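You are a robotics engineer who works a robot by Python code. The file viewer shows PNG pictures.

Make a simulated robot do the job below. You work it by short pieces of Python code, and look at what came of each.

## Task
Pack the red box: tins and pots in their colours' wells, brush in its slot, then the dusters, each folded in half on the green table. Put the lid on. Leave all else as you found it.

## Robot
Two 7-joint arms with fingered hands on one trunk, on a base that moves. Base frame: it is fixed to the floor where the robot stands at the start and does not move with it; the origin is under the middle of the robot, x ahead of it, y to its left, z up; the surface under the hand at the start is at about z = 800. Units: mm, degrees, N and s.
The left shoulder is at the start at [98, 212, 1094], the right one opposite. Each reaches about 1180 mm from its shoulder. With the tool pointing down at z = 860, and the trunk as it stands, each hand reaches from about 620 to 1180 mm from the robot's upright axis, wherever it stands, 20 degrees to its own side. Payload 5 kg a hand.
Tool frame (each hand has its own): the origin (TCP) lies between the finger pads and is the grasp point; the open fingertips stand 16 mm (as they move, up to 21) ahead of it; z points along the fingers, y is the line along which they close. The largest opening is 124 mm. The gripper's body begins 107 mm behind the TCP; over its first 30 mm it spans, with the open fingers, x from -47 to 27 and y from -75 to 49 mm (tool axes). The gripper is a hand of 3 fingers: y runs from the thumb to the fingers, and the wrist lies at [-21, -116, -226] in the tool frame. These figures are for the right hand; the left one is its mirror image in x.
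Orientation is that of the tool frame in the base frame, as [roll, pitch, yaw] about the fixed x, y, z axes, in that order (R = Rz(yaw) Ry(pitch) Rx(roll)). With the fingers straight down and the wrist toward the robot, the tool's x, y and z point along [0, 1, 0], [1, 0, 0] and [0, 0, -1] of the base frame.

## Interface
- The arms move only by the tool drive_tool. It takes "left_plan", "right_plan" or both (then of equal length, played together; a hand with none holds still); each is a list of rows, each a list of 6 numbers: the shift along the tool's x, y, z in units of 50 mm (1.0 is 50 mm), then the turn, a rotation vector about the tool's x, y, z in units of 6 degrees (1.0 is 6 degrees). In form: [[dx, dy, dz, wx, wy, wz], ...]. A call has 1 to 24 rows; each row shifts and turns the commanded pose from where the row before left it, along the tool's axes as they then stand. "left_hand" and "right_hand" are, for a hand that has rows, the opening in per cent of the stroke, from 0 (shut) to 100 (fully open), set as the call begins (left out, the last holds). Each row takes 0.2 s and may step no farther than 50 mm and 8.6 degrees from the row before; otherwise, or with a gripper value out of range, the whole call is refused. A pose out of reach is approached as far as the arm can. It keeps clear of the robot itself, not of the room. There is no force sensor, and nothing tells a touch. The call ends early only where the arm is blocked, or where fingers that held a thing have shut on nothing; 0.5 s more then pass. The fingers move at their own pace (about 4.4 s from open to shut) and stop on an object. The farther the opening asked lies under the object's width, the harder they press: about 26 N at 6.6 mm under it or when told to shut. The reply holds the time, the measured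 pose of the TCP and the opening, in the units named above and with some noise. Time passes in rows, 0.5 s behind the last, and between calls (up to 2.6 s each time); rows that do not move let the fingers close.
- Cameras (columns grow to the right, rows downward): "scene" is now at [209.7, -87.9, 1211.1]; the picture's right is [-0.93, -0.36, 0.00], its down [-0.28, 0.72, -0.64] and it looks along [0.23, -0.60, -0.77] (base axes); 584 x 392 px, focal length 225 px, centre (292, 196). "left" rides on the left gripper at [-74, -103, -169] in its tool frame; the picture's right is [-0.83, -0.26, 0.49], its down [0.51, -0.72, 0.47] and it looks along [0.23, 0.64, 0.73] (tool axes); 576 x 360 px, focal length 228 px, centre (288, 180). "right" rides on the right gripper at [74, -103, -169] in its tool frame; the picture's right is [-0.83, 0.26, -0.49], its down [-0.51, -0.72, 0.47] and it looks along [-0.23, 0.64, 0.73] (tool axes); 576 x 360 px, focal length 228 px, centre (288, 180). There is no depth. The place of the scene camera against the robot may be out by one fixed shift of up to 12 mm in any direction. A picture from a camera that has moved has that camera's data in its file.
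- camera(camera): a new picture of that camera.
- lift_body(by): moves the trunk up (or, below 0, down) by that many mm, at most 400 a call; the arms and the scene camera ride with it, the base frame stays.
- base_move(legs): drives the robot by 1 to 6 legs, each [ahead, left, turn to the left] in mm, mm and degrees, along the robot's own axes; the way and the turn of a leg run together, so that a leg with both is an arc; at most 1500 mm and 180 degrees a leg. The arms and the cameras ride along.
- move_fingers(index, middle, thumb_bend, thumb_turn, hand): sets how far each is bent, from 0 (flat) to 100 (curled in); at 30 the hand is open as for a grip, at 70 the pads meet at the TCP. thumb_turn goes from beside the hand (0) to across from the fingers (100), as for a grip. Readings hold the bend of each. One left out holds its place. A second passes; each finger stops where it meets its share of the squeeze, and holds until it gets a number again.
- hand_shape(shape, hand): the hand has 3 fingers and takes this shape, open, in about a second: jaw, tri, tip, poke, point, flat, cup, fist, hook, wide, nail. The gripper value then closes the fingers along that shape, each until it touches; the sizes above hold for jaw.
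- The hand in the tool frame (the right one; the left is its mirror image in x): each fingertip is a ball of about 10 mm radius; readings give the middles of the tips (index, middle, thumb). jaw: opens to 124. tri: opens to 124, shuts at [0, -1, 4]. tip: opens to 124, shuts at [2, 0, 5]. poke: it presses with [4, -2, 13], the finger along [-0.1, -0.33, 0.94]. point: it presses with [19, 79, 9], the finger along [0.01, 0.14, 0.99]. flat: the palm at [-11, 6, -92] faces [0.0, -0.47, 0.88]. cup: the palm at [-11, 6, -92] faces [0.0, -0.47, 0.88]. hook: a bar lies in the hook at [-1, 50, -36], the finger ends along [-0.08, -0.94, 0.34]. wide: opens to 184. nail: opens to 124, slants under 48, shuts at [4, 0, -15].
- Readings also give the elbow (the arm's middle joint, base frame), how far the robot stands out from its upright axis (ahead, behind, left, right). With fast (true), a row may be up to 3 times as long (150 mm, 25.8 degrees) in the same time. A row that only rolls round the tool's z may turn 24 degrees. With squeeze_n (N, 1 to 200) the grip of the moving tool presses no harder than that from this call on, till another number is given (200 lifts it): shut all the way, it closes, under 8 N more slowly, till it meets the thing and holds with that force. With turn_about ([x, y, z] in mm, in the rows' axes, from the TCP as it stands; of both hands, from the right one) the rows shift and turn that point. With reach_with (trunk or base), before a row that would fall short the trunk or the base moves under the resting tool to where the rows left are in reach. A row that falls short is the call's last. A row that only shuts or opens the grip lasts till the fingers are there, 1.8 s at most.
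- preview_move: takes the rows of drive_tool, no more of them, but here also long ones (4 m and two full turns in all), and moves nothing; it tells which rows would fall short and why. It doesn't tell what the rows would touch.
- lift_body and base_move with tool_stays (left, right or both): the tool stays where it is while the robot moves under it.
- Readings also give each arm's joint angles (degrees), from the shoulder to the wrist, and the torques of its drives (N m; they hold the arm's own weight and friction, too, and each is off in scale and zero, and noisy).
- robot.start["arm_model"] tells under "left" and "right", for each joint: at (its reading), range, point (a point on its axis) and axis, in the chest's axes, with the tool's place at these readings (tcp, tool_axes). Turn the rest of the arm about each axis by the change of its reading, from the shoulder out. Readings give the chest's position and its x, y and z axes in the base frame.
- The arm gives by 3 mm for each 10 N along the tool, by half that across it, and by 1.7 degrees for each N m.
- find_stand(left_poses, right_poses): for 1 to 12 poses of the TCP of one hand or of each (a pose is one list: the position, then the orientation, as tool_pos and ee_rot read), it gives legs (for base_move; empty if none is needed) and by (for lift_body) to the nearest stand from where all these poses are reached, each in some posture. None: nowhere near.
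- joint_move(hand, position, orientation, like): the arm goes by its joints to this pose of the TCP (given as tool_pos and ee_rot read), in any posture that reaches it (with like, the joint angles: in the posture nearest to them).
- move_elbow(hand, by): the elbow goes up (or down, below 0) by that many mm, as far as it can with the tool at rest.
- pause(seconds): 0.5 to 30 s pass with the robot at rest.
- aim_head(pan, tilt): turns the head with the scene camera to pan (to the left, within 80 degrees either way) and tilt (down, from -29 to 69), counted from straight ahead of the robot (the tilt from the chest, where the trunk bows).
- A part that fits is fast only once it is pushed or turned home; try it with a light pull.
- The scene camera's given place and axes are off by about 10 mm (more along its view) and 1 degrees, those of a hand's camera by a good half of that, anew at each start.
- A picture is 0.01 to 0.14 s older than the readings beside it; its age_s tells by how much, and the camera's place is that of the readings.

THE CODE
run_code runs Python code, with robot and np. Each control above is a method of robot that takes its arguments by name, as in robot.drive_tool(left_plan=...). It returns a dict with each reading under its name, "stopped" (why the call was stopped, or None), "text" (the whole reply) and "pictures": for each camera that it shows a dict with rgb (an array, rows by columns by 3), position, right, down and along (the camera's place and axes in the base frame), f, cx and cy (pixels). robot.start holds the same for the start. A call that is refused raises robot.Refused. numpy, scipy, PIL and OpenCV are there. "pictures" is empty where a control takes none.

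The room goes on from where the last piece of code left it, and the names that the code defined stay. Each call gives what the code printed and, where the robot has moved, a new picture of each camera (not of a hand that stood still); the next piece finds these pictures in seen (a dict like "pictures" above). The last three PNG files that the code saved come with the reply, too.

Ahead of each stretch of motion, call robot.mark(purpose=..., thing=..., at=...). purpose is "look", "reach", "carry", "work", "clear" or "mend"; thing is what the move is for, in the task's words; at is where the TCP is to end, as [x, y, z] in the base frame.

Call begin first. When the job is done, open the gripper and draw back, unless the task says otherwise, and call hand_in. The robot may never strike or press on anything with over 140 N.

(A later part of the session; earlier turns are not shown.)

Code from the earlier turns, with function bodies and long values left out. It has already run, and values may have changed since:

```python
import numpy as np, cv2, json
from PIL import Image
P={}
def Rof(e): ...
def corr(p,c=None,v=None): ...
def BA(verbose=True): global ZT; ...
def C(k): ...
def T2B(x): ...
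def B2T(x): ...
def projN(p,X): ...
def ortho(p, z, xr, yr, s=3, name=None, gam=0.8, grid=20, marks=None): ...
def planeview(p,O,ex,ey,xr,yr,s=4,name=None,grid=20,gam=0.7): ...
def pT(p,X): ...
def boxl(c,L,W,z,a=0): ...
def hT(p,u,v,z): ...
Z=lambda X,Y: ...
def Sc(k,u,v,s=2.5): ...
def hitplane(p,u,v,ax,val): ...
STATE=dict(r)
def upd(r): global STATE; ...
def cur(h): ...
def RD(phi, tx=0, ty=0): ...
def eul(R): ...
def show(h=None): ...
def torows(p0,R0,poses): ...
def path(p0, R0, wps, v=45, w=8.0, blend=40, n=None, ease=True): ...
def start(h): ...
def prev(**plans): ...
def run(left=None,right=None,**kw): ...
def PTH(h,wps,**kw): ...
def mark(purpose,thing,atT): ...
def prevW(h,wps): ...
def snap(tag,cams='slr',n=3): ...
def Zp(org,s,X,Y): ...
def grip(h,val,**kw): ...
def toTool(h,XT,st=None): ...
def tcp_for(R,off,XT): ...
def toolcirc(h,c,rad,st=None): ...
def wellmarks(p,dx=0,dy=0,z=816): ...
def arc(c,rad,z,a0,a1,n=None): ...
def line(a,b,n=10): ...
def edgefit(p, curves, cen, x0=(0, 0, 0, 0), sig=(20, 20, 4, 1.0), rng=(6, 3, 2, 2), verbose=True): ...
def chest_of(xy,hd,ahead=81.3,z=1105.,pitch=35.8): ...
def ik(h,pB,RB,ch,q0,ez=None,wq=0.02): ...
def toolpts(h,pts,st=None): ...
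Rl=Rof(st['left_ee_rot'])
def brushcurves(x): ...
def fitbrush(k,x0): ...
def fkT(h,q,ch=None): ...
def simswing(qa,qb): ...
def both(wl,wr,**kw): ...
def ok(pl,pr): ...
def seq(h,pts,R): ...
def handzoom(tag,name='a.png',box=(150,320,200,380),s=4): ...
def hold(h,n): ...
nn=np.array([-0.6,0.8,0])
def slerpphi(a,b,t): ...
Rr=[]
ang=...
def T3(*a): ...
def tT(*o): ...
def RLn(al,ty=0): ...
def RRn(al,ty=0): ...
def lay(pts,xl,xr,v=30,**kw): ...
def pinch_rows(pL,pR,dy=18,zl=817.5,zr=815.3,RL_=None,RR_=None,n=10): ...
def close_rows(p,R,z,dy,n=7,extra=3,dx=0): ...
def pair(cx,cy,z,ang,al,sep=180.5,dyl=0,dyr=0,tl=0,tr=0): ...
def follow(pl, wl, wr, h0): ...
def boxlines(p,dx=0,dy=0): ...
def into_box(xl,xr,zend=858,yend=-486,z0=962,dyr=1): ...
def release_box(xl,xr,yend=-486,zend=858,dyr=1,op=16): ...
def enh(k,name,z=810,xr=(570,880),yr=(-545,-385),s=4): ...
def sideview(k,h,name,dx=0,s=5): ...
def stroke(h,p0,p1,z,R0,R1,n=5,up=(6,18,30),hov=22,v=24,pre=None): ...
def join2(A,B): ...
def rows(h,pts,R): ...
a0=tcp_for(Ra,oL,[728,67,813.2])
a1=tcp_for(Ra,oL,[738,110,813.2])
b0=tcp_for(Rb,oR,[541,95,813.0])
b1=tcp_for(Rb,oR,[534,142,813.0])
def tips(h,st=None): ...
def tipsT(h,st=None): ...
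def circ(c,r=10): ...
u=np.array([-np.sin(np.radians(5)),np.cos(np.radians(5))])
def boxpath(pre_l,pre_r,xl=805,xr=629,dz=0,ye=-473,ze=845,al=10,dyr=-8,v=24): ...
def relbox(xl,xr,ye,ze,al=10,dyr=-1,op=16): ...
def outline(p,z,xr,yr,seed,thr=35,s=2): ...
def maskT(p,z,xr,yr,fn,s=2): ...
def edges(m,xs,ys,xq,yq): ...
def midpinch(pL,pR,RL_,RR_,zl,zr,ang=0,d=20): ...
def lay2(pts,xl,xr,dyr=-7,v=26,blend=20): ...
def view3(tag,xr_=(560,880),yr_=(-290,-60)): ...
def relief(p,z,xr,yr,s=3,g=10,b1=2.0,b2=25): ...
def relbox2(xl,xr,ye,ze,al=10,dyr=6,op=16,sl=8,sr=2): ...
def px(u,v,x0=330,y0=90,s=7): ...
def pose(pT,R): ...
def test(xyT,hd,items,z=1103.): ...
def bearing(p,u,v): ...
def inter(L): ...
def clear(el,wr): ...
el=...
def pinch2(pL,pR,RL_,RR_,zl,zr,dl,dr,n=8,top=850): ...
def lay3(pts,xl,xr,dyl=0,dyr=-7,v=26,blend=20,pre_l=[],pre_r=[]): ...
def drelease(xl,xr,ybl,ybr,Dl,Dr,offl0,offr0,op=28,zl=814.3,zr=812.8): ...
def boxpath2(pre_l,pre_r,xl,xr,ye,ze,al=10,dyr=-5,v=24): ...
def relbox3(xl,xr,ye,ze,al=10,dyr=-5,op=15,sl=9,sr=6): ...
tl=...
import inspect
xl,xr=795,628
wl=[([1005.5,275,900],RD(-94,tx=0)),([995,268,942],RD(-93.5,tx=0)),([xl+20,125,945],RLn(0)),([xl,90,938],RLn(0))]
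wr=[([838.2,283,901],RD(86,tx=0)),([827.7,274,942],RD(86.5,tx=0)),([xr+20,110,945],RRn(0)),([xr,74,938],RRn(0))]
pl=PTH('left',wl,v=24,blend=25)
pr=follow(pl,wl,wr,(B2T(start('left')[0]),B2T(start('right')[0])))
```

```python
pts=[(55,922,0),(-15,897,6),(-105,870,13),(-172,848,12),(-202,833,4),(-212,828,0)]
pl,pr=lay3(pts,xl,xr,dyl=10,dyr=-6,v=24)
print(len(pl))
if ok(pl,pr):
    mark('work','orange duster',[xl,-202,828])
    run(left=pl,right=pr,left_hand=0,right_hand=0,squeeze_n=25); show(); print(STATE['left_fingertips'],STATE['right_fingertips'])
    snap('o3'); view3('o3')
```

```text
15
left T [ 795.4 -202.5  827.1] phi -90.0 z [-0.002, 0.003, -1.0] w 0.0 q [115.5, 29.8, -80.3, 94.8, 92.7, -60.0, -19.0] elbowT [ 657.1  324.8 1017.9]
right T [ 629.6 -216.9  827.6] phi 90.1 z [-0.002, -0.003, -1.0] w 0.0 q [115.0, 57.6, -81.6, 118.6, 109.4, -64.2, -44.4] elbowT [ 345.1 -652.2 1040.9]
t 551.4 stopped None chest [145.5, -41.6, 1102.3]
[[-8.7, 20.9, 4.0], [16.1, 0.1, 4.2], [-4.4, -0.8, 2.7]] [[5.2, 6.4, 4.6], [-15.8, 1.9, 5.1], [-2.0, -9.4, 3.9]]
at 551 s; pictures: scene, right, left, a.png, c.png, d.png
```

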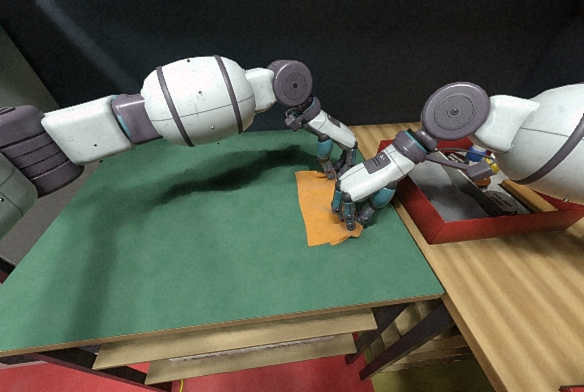

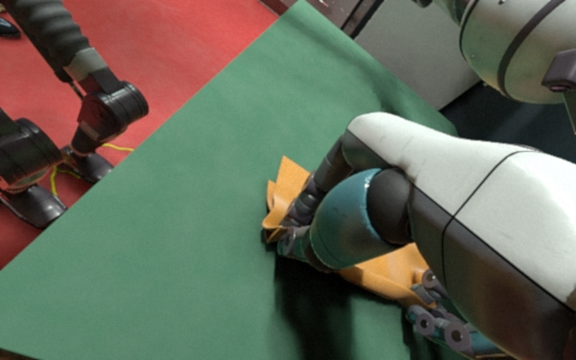

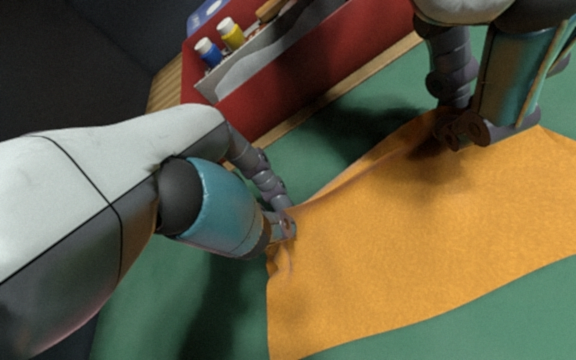

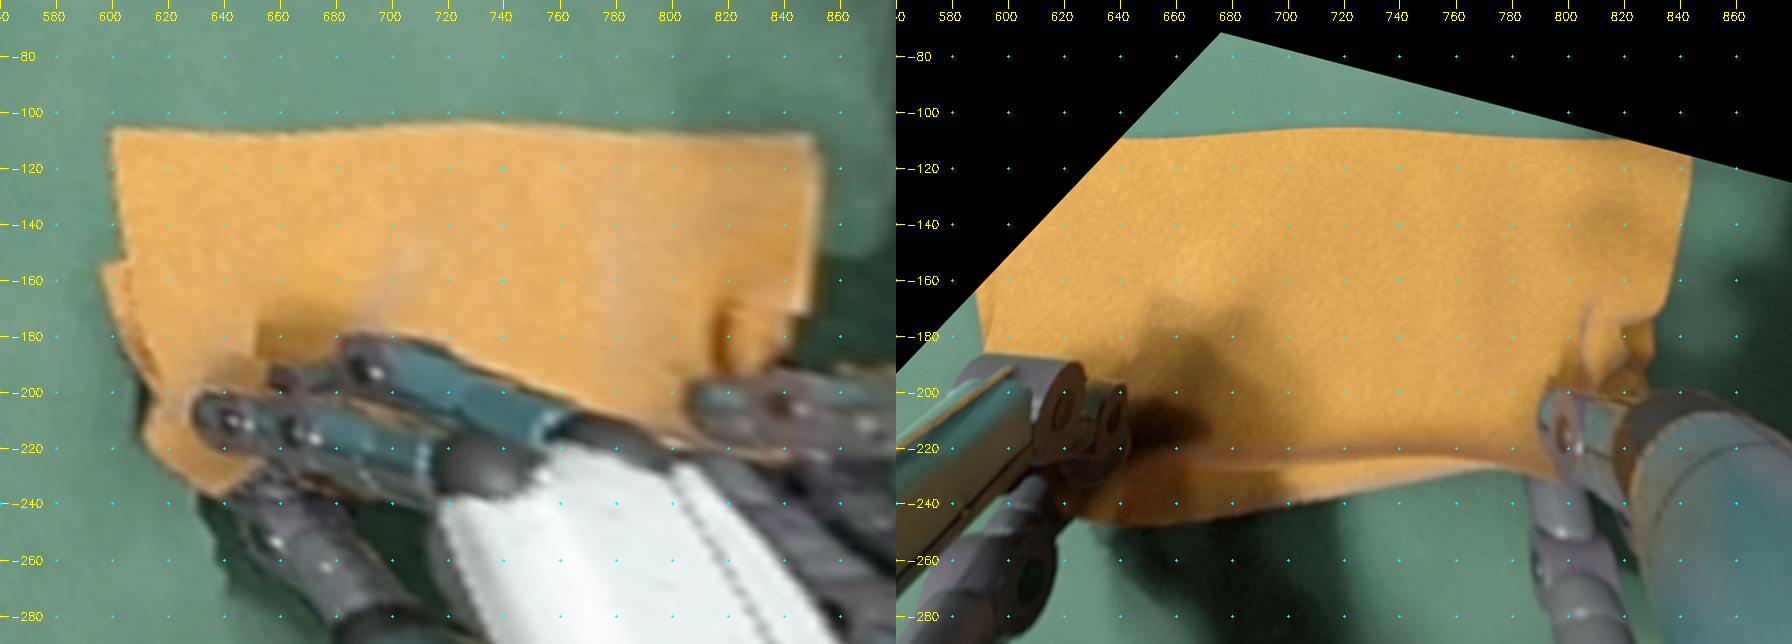

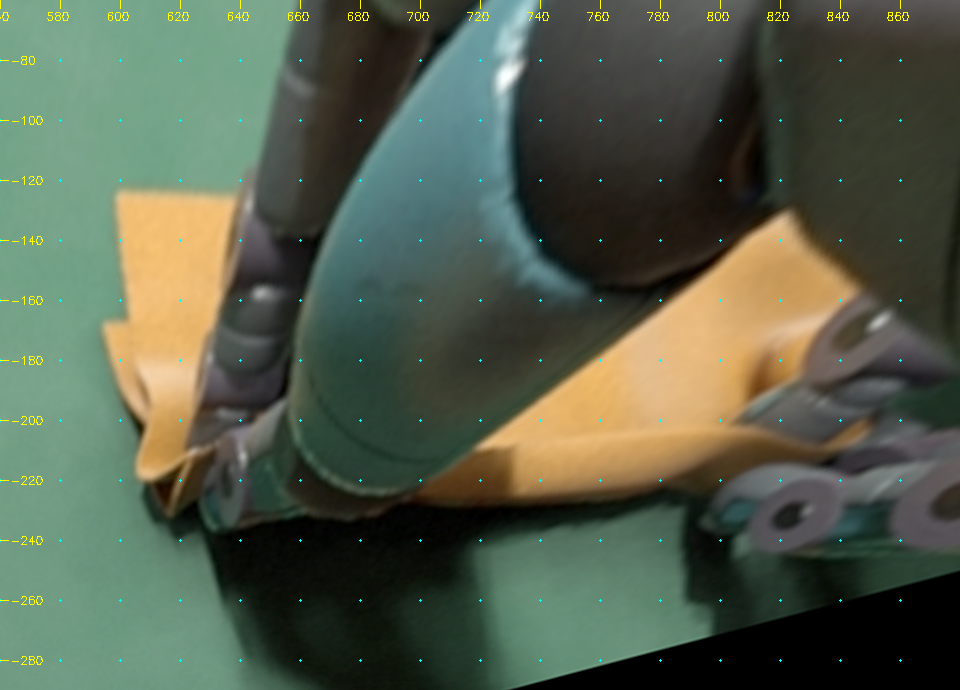

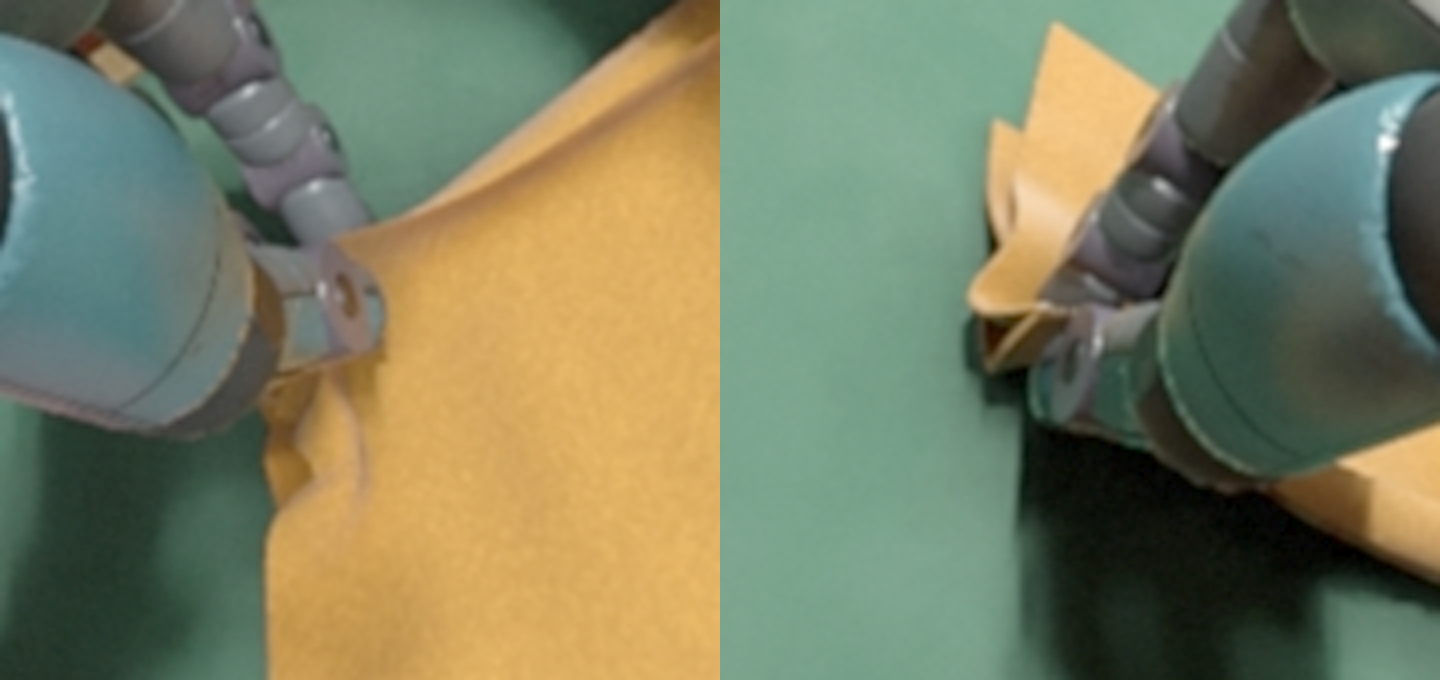

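```python
snap('o3',n=10)
def enh(p,z,xr_,yr_,s=3.5,sig=2):
    im=ortho(p,z,xr_,yr_,s=s,gam=1,grid=1000).astype(float)
    g=cv2.GaussianBlur(im[...,0]+im[...,1],(0,0),sig); m=(im[...,0]>im[...,1]*1.15)&(im[...,0]>110)
    lo,hi=np.percentile(g[m],[15,99.5]); o=np.clip((g-lo)/(hi-lo),0,1)*255
    o=np.dstack([o]*3).astype(np.uint8)
    for x in range(int(np.ceil(xr_[0]/20)*20),xr_[1],20): cv2.putText(o,str(x),(int((x-xr_[0])*s)-12,12),0,0.38,(255,255,0),1)
    for y in range(int(np.ceil(yr_[0]/20)*20),yr_[1],20): cv2.putText(o,str(y),(2,int((yr_[1]-y)*s)+4),0,0.38,(255,255,0),1)
    return o
Image.fromarray(np.vstack([enh(P['lo3'],809,(560,880),(-260,-80)),enh(P['so3'],805,(560,880),(-260,-80))])).save('a.png')
Image.fromarray(cv2.resize(P['so3']['rgb'][150:260,280:380],None,fx=9,fy=9,interpolation=cv2.INTER_CUBIC)).save('c.png')
Image.fromarray(cv2.resize(P['ro3']['rgb'][140:340,240:470],None,fx=5,fy=5,interpolation=cv2.INTER_CUBIC)).save('d.png')
```

```text
at 551 s; pictures: a.png, c.png, d.png
```

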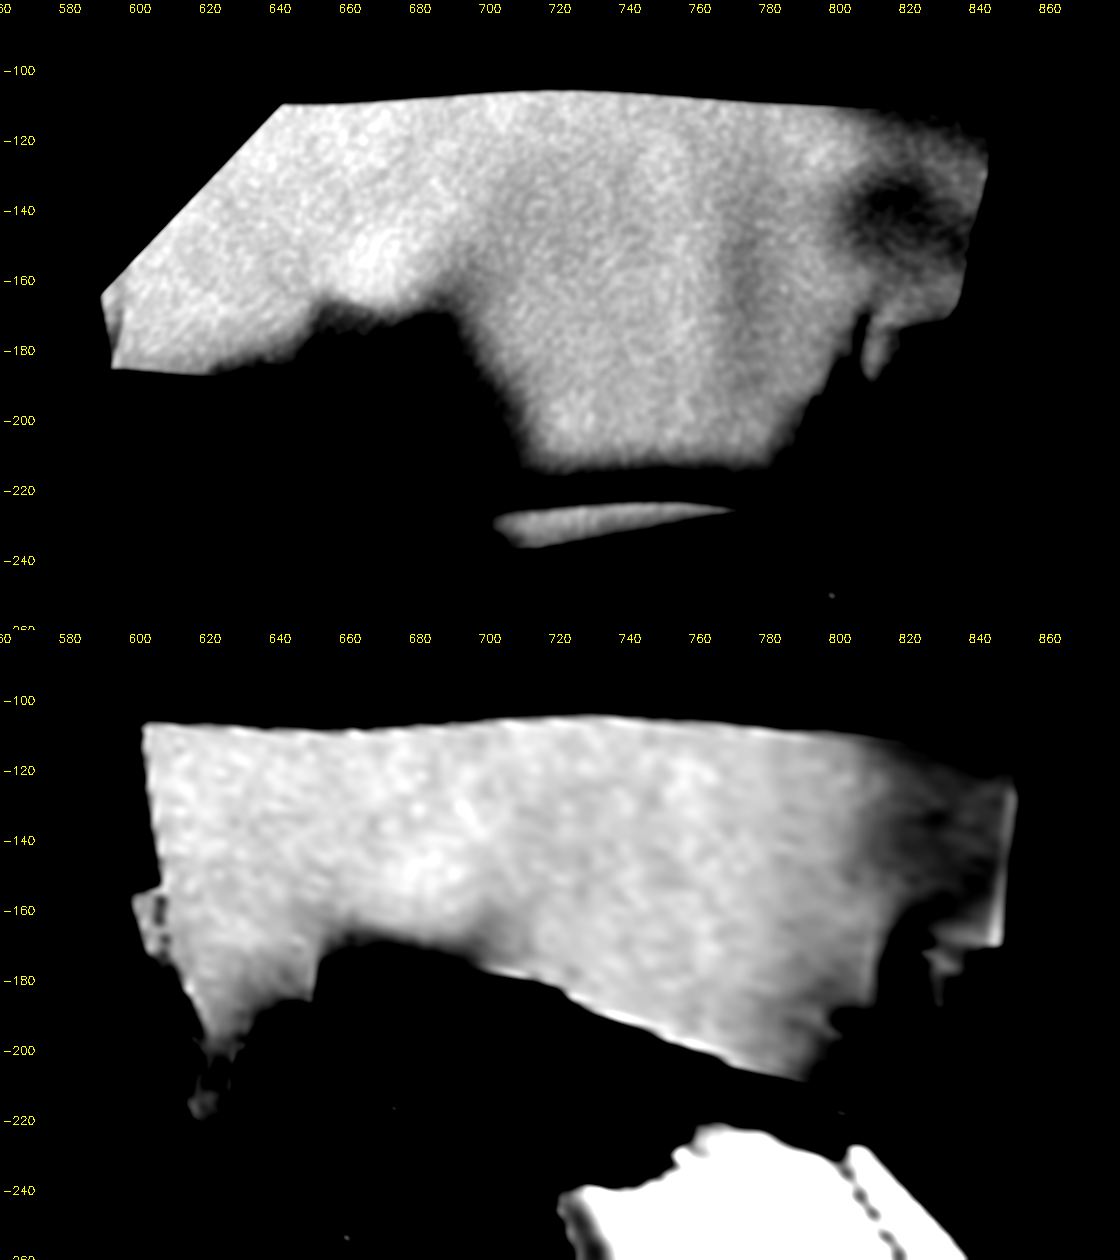

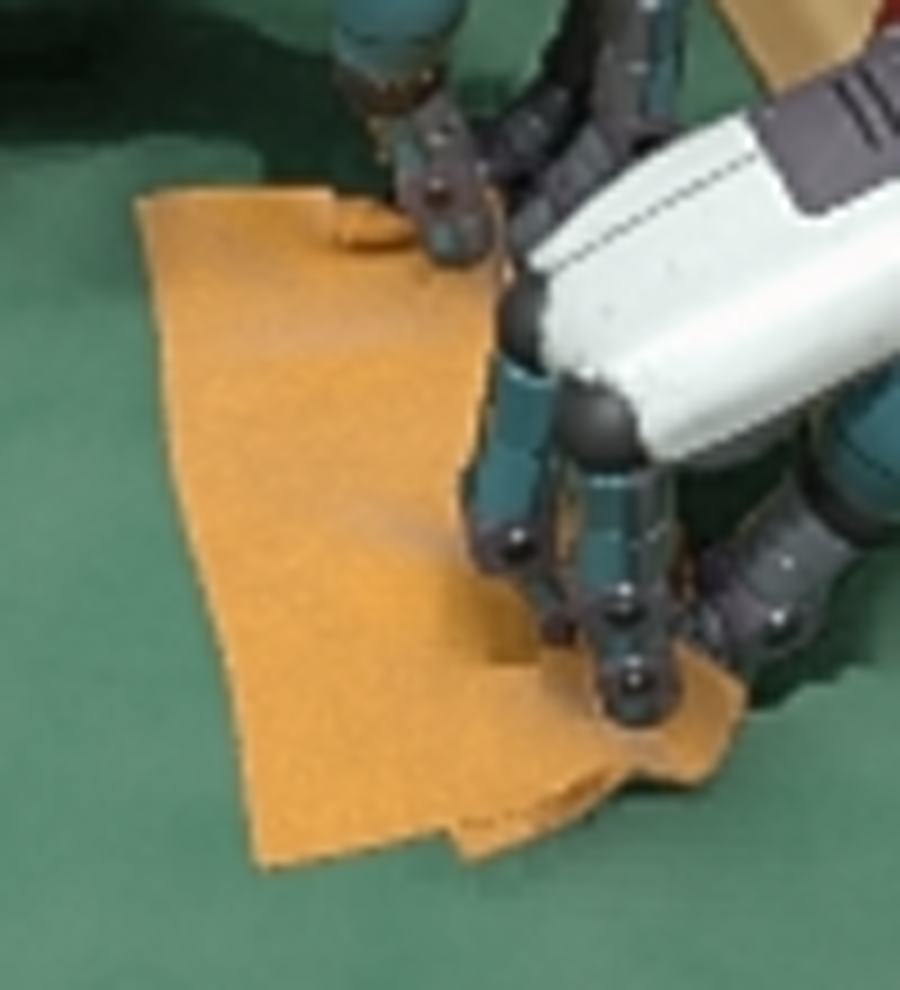

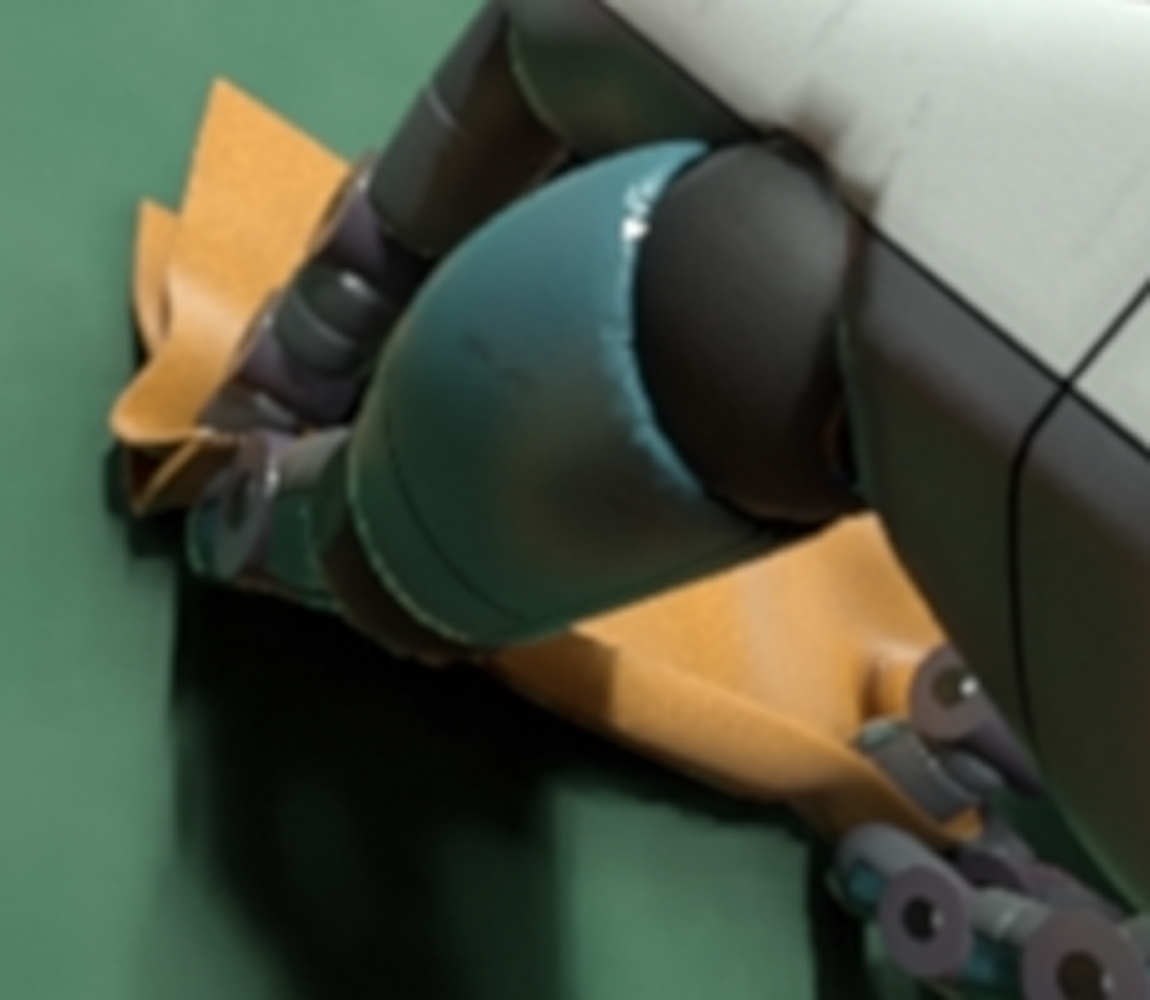

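```python
L,R_=drelease(795,628,-201.5,-211.5,2,42,-0.8,5.5)
for a,b in zip(L,R_): print(B2T(a[0]).round(1),B2T(b[0]).round(1))
if ok(L,R_):
    mark('work','orange duster',B2T(R_[-1][0]))
    run(left=L,right=R_,left_hand=28,right_hand=28); show(); print(STATE['left_fingertips'],STATE['right_fingertips'])
    snap('o4',n=5); view3('o4',yr_=(-310,-70))
```

```text
[ 795.  -207.3  824.8] [ 628.  -219.8  824. ]
[ 795.  -211.3  822.4] [ 628.  -223.8  821.6]
[ 795.  -215.1  821.2] [ 628.  -229.1  820.3]
[ 795.  -218.9  820.6] [ 628.  -235.8  819.7]
[ 795.  -222.7  821.1] [ 628.  -243.9  820.1]
[ 795.  -226.4  821.5] [ 628.  -253.1  820.4]
[ 795.  -230.   821.9] [ 628.  -263.3  820.8]
[ 795.  -230.4  821.9] [ 628.  -271.9  821. ]
[ 795.  -230.6  821.9] [ 628.  -277.8  821. ]
[ 795.  -230.8  821.9] [ 628.  -280.7  821. ]
[ 795.  -230.8  827.9] [ 628.  -280.7  827. ]
[ 795.  -230.8  835.9] [ 628.  -280.7  835. ]
[ 795.  -230.8  842.9] [ 628.  -280.7  842. ]
[ 795.  -230.8  845.9] [ 628.  -280.7  845. ]
left T [ 796.3 -231.   845. ] phi -89.9 z [-0.002, 0.003, -1.0] w 34.5 q [117.1, 26.6, -79.9, 92.6, 92.8, -61.0, -17.5] elbowT [ 665.8  298.6 1026.1]
right T [ 630.1 -280.3  844.9] phi 90.1 z [-0.002, -0.0, -1.0] w 34.8 q [115.8, 63.0, -80.0, 116.3, 114.5, -68.2, -51.7] elbowT [ 305.  -671.8 1051.1]
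t 554.8 stopped None chest [146.0, -41.9, 1101.1]
[[-8.9, 26.9, 5.2], [14.9, 26.4, 5.4], [-0.7, -28.4, 3.5]] [[7.8, 27.5, 5.5], [-15.5, 26.9, 5.2], [0.5, -27.2, 3.5]]
at 555 s; pictures: scene, right, left, a.png, c.png, d.png
```

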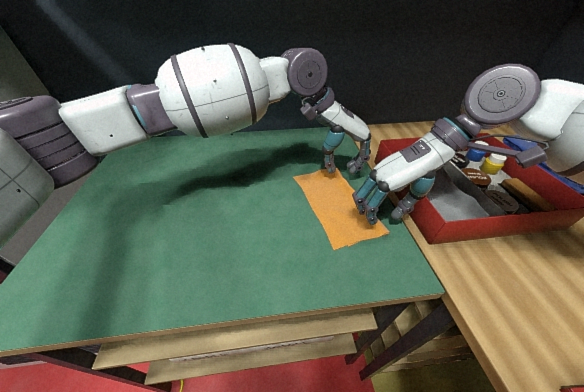

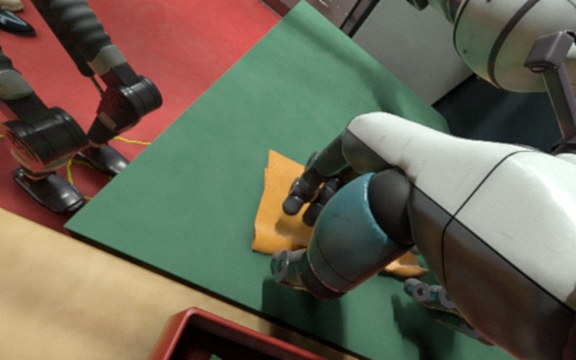

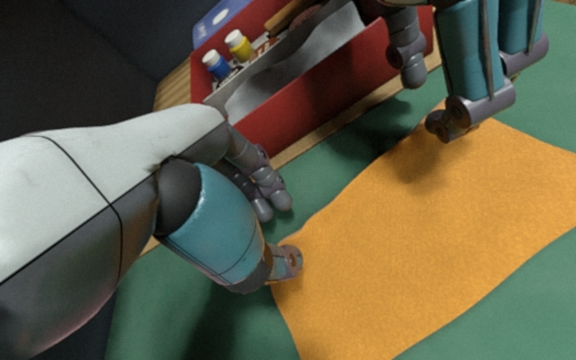

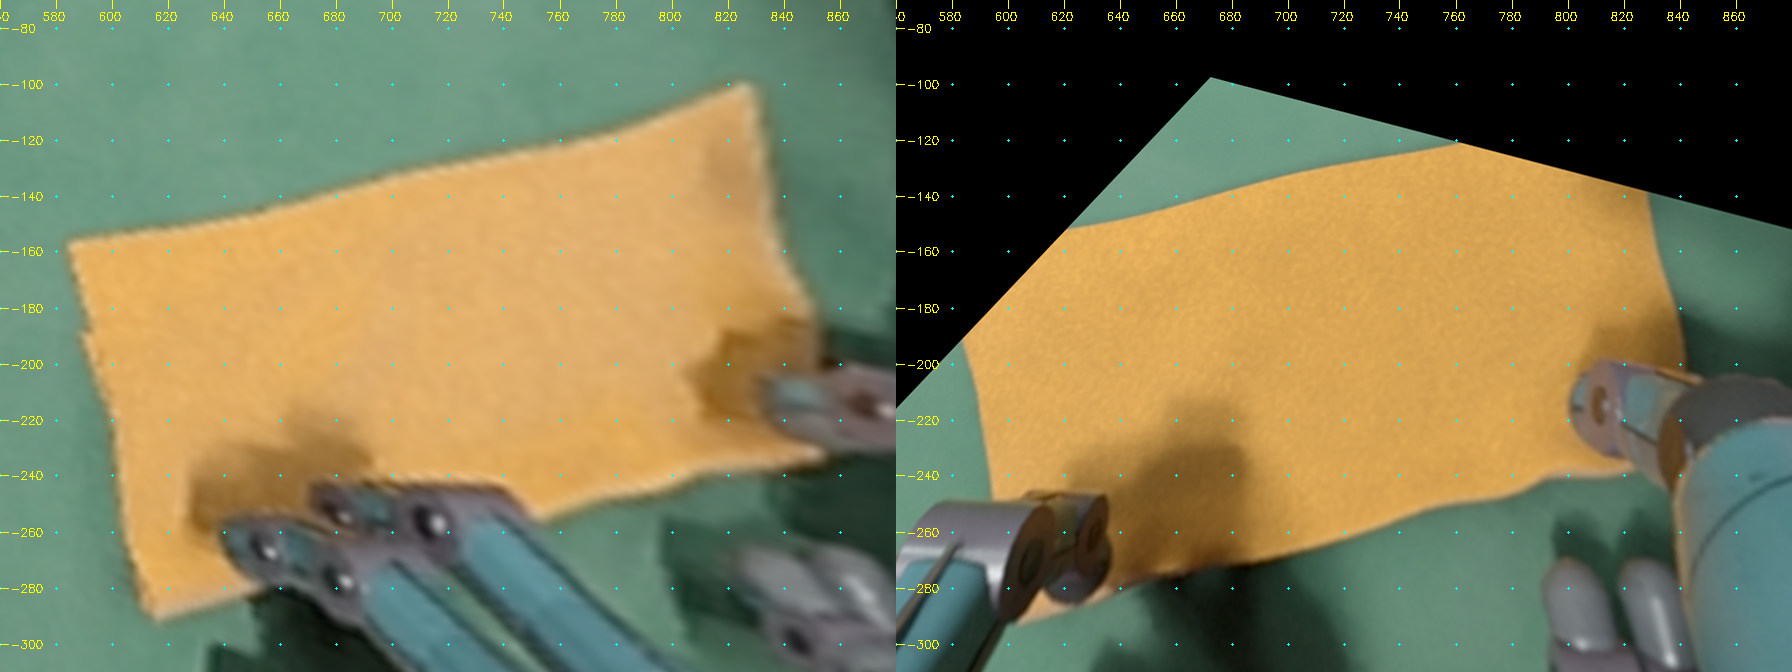

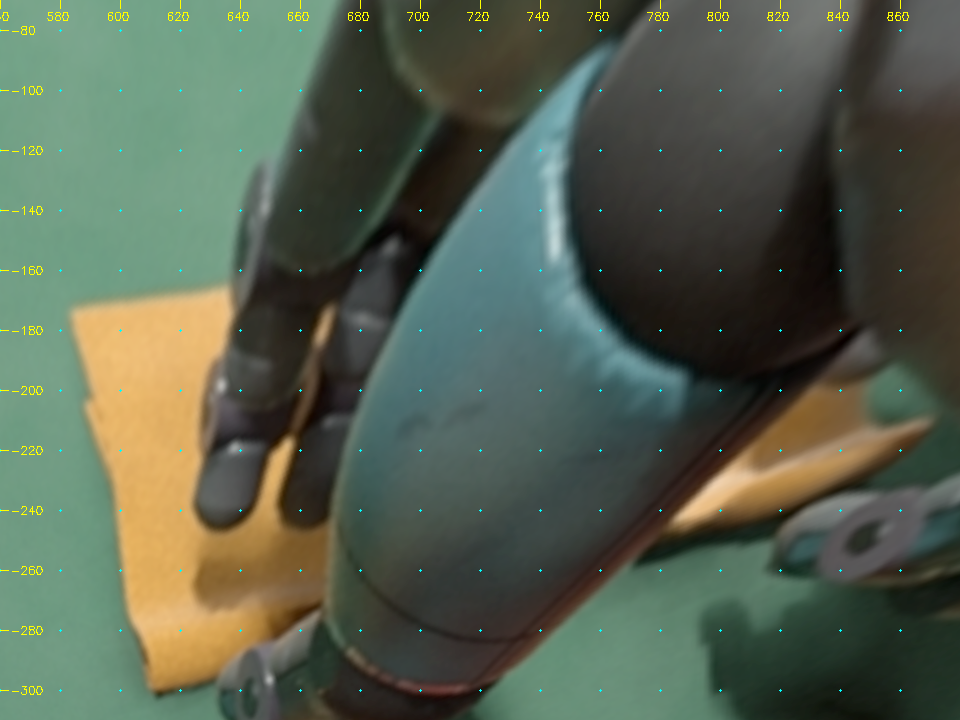

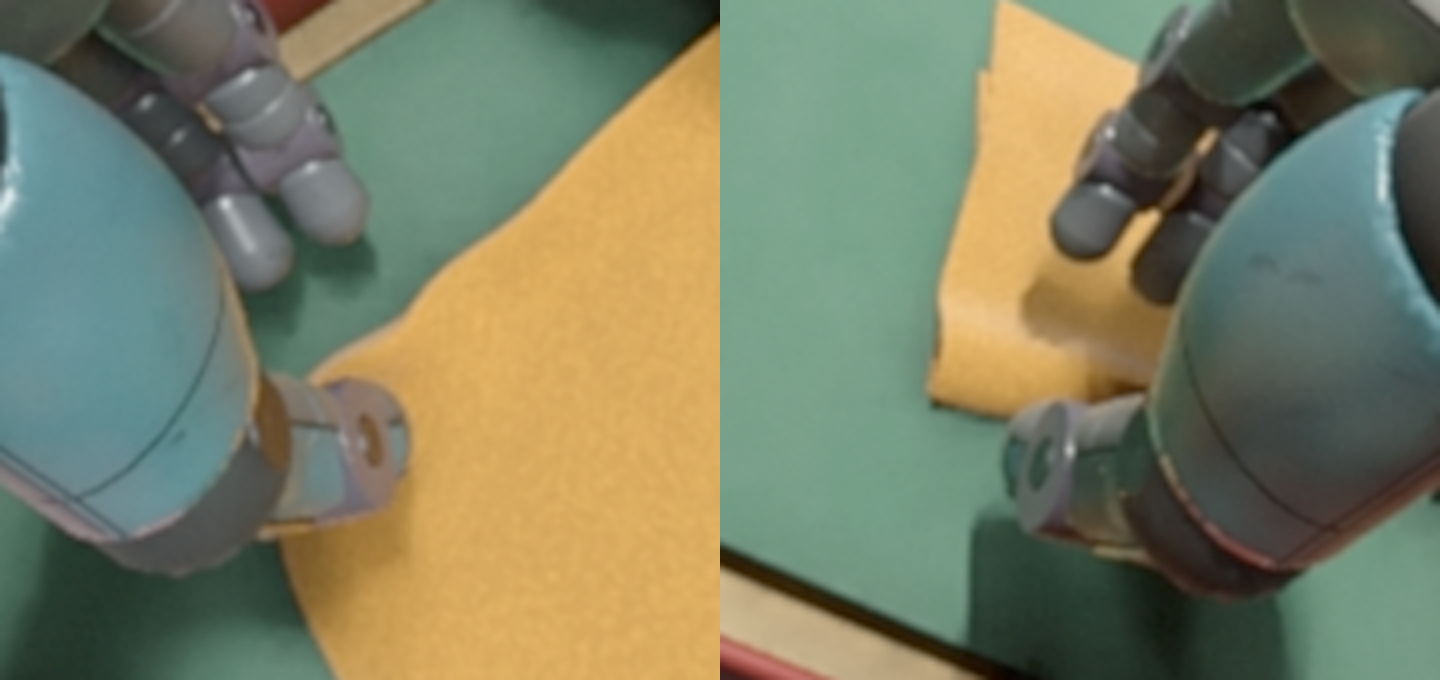

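```python
print('rim corner (right cam)',hT(P['ro4'],(185,308),879) if True else '')
ang=13.; u=np.array([np.cos(np.radians(ang)),np.sin(np.radians(ang))]); nn=np.array([-u[1],u[0]])
cl=np.array([802,-245.5]); cr=np.array([637,-292.6])
Rl=RD(-90+ang,tx=-13); Rr=RD(90+ang,tx=13)
def tl(d): return tcp_for(Rl,np.array([0,-28,4.3]),[*(cl+d*nn),814.7])
def tr(d): return tcp_for(Rr,np.array([0,27,5.0]),[*(cr+d*nn),812.4])
a0,a1,b0,b1=tl(58),tl(35),tr(60),tr(33)
print(a0,a1,b0,b1)
apl,ml,el=stroke('left',a0[:2],a1[:2],a0[2],Rl,Rl,n=5,up=(6,15,22),hov=16)
apr,mr,er=stroke('right',b0[:2],b1[:2],b0[2],Rr,Rr,n=5,up=(6,15,22),hov=16)
apl,apr=both([([a0[0],a0[1],a0[2]+16],Rl),(a0,Rl)],[([b0[0],b0[1],b0[2]+16],Rr),(b0,Rr)],v=22,blend=10)
# rise while levelling the hands for the crease pinch
el=[el[0]]+[(T2B([a1[0],a1[1],a1[2]+d]),RD(-90+ang,tx=-t)) for d,t in ((6,12),(15,8),(21,4),(23,2))]
er=[er[0]]+[(T2B([b1[0],b1[1],b1[2]+d]),RD(90+ang,tx=t)) for d,t in ((6,12),(15,8),(21,4),(23,2))]
L=apl+[apl[-1]]+ml+el; R_=apr+[apr[-1]]+mr+er
print(len(L),ok(L,R_))
for a,b in zip(L,R_): print(B2T(a[0]).round(1),B2T(b[0]).round(1))
```

```text
Traceback (most recent call last):
  File "code217", line 1, in <module>
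    print('rim corner (right cam)',hT(P['ro4'],(185,308),879) if True else '')
                                   ~~^^^^^^^^^^^^^^^^^^^^^^^^
TypeError: hT() missing 1 required positional argument: 'z'
at 555 s; pictures: none, as the robot has not moved
```

```python
print('rim corner (right cam)',hT(P['ro4'],187,307,879),hT(P['ro4'],360,357,879))
ang=13.; u=np.array([np.cos(np.radians(ang)),np.sin(np.radians(ang))]); nn=np.array([-u[1],u[0]])
cl=np.array([802,-245.5]); cr=np.array([637,-292.6])
Rl=RD(-90+ang,tx=-13); Rr=RD(90+ang,tx=13)
def tl(d): return tcp_for(Rl,np.array([0,-28,4.3]),[*(cl+d*nn),814.7])
def tr(d): return tcp_for(Rr,np.array([0,27,5.0]),[*(cr+d*nn),812.4])
a0,a1,b0,b1=tl(58),tl(35),tr(60),tr(33)
print(a0,a1,b0,b1)
apl,ml,el=stroke('left',a0[:2],a1[:2],a0[2],Rl,Rl,n=5,up=(6,15,22),hov=16)
apr,mr,er=stroke('right',b0[:2],b1[:2],b0[2],Rr,Rr,n=5,up=(6,15,22),hov=16)
apl,apr=both([([a0[0],a0[1],a0[2]+16],Rl),(a0,Rl)],[([b0[0],b0[1],b0[2]+16],Rr),(b0,Rr)],v=22,blend=10)
el=[el[0]]+[(T2B([a1[0],a1[1],a1[2]+d]),RD(-90+ang,tx=-t)) for d,t in ((6,12),(15,8),(20,4),(21,2))]
er=[er[0]]+[(T2B([b1[0],b1[1],b1[2]+d]),RD(90+ang,tx=t)) for d,t in ((6,12),(15,8),(20,4),(21,2))]
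L=apl+[apl[-1]]+ml+el; R_=apr+[apr[-1]]+mr+er
print(len(L),ok(L,R_))
for a,b in zip(L,R_): print(B2T(a[0]).round(1),B2T(b[0]).round(1))
```

```text
rim corner (right cam) [ 572.5 -369.6  879. ] [ 683.6 -359.9  879. ]
[ 794.9 -214.6  825.2] [ 800.  -237.   825.2] [ 629.2 -258.7  823.3] [ 635.2 -285.   823.3]
15 True
[ 795.  -227.6  845. ] [ 628.2 -276.4  843.9]
[ 794.9 -220.6  842.9] [ 628.7 -266.8  841.4]
[ 794.9 -214.6  835.1] [ 629.2 -258.7  833.2]
[ 794.9 -214.6  825.2] [ 629.2 -258.7  823.3]
[ 794.9 -214.6  825.2] [ 629.2 -258.7  823.3]
[ 795.7 -218.   825.2] [ 630.1 -262.7  823.3]
[ 796.8 -223.1  825.2] [ 631.5 -268.6  823.3]
[ 798.1 -228.6  825.2] [ 633.  -275.1  823.3]
[ 799.3 -233.6  825.2] [ 634.3 -281.   823.3]
[ 800.  -237.   825.2] [ 635.2 -285.   823.3]
[ 800.  -237.   825.2] [ 635.2 -285.   823.3]
[ 800.  -237.   831.2] [ 635.2 -285.   829.3]
[ 800.  -237.   840.2] [ 635.2 -285.   838.3]
[ 800.  -237.   845.2] [ 635.2 -285.   843.3]
[ 800.  -237.   846.2] [ 635.2 -285.   844.3]
at 555 s; pictures: scene
```

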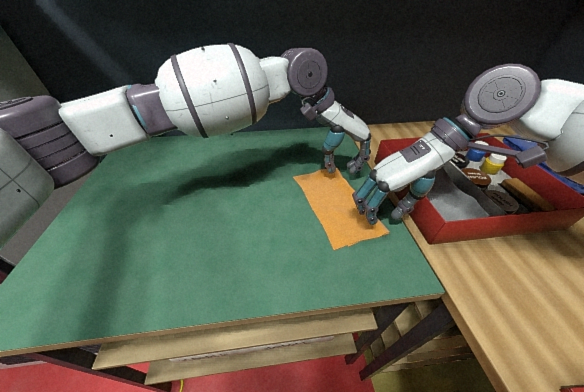

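```python
mark('work','orange duster',B2T(R_[-1][0]))
run(left=L,right=R_,left_hand=28,right_hand=28); show()
snap('o5',n=5); view3('o5',yr_=(-330,-90))
```

```text
left T [ 800.5 -237.   845.7] phi -76.8 z [0.006, -0.033, -0.999] w 34.5 q [117.5, 28.0, -81.3, 96.8, 82.7, -56.6, 0.7] elbowT [ 664.   309.6 1029. ]
right T [ 637.2 -284.5  844.2] phi 103.1 z [0.008, -0.036, -0.999] w 35.4 q [117.2, 59.2, -80.9, 112.3, 117.2, -76.2, -63.1] elbowT [ 335. -659. 1052.]
t 558.2 stopped None chest [146.2, -41.6, 1100.6]
at 558 s; pictures: scene, right, left, a.png, c.png, d.png
```

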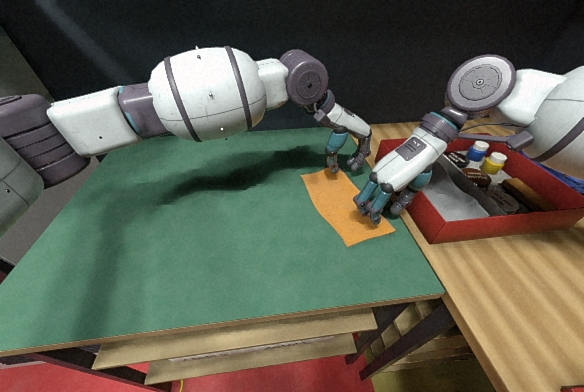

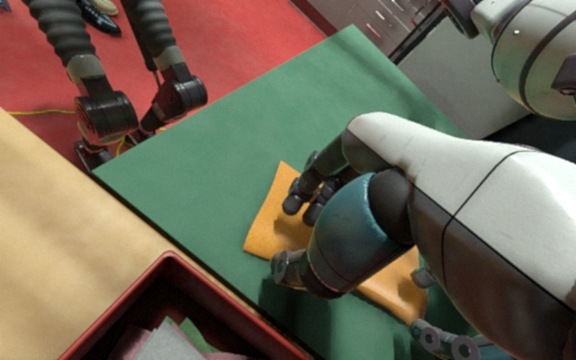

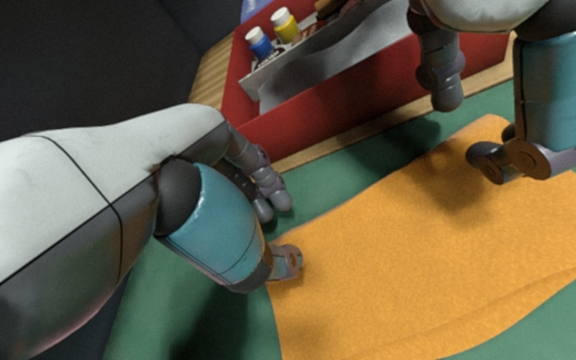

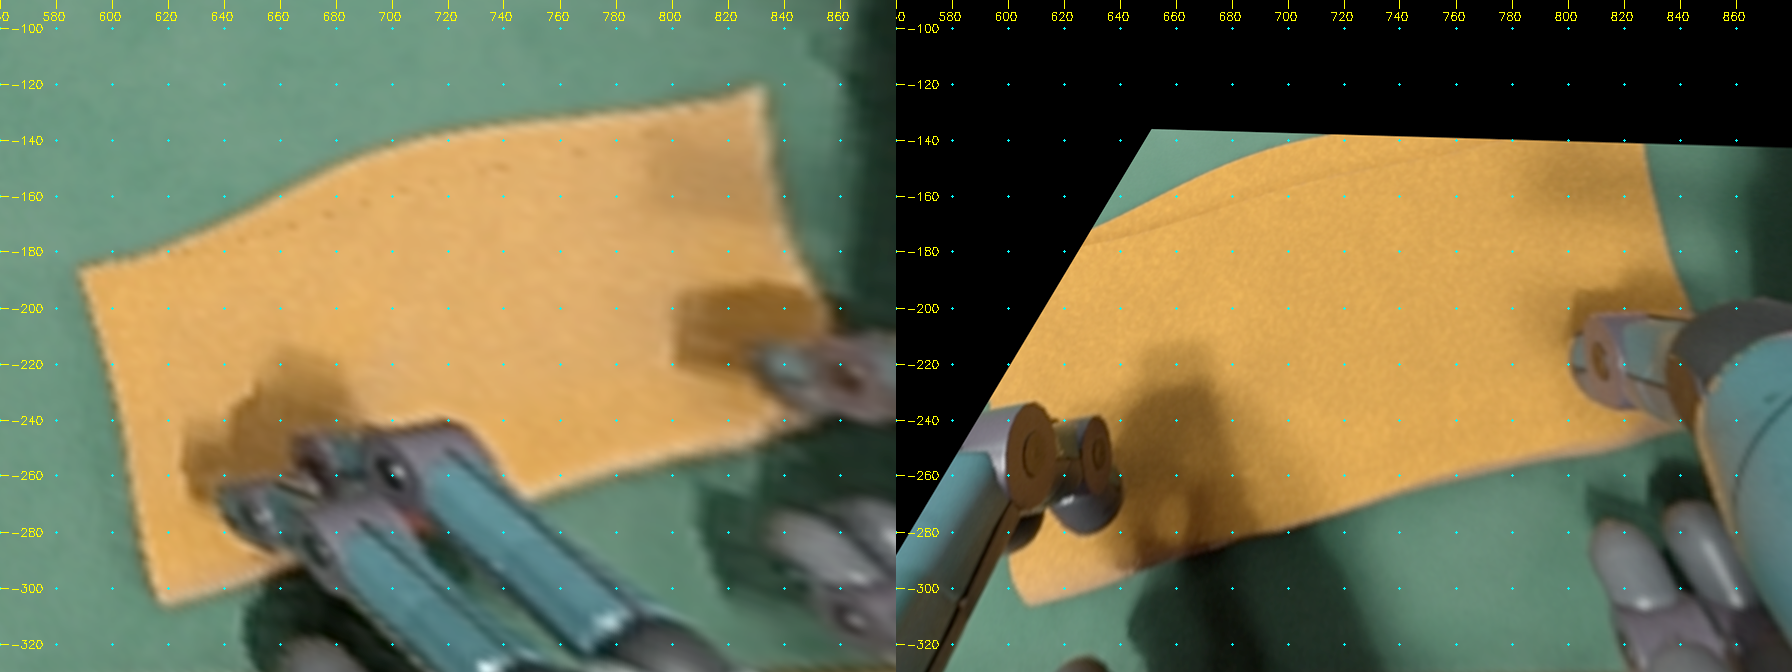

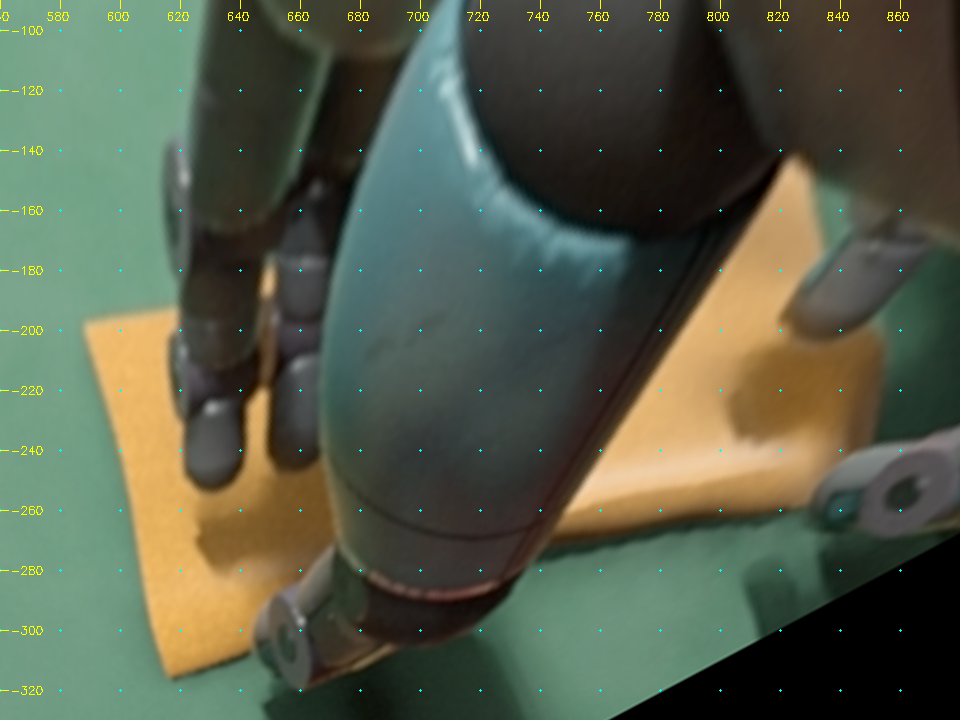

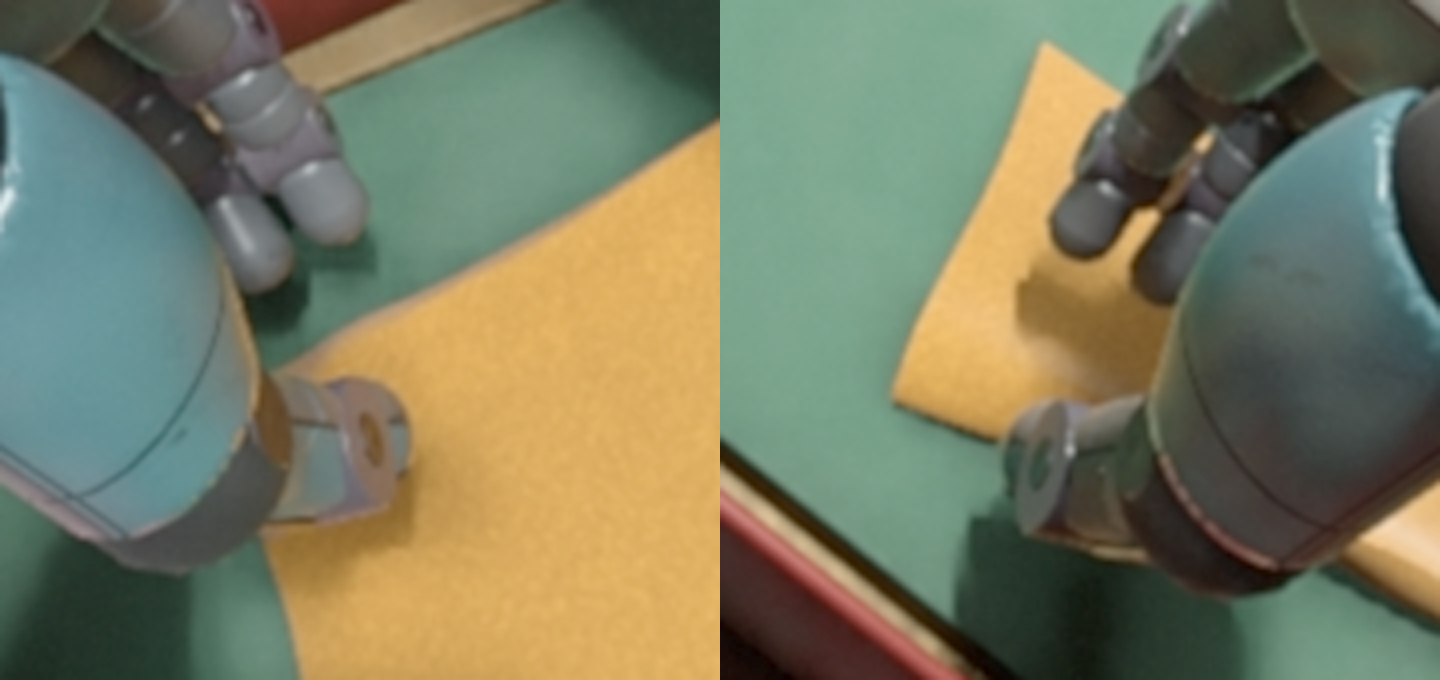

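```python
p=P['so5']; pR,RR_=cur('right')
s=5; ys=np.arange(-130,110,1/s); zs=np.arange(-190,30,1/s); Y,Z=np.meshgrid(ys,zs)
W=pR+np.stack([0*Y,Y,Z],-1)@RR_.T
uv=projN(p,W).astype(np.float32); im=cv2.remap(p['rgb'],uv[...,0],uv[...,1],cv2.INTER_CUBIC); im=(255*(im/255.)**0.7).astype(np.uint8)
for y in range(-120,110,20):
    cv2.putText(im,str(y),(int((y+130)*s)-12,14),0,0.45,(255,255,0),1)
    for z in range(-180,30,20): cv2.circle(im,(int((y+130)*s),int((z+190)*s)),2,(0,255,255),-1)
for z in range(-180,30,20): cv2.putText(im,str(z),(2,int((z+190)*s)+4),0,0.45,(255,255,0),1)
for t in STATE['right_fingertips']: cv2.circle(im,(int((t[1]+130)*s),int((t[2]+190)*s)),10*s,(0,255,0),1)
Image.fromarray(im).save('a.png')
```

```text
at 558 s; pictures: a.png
```

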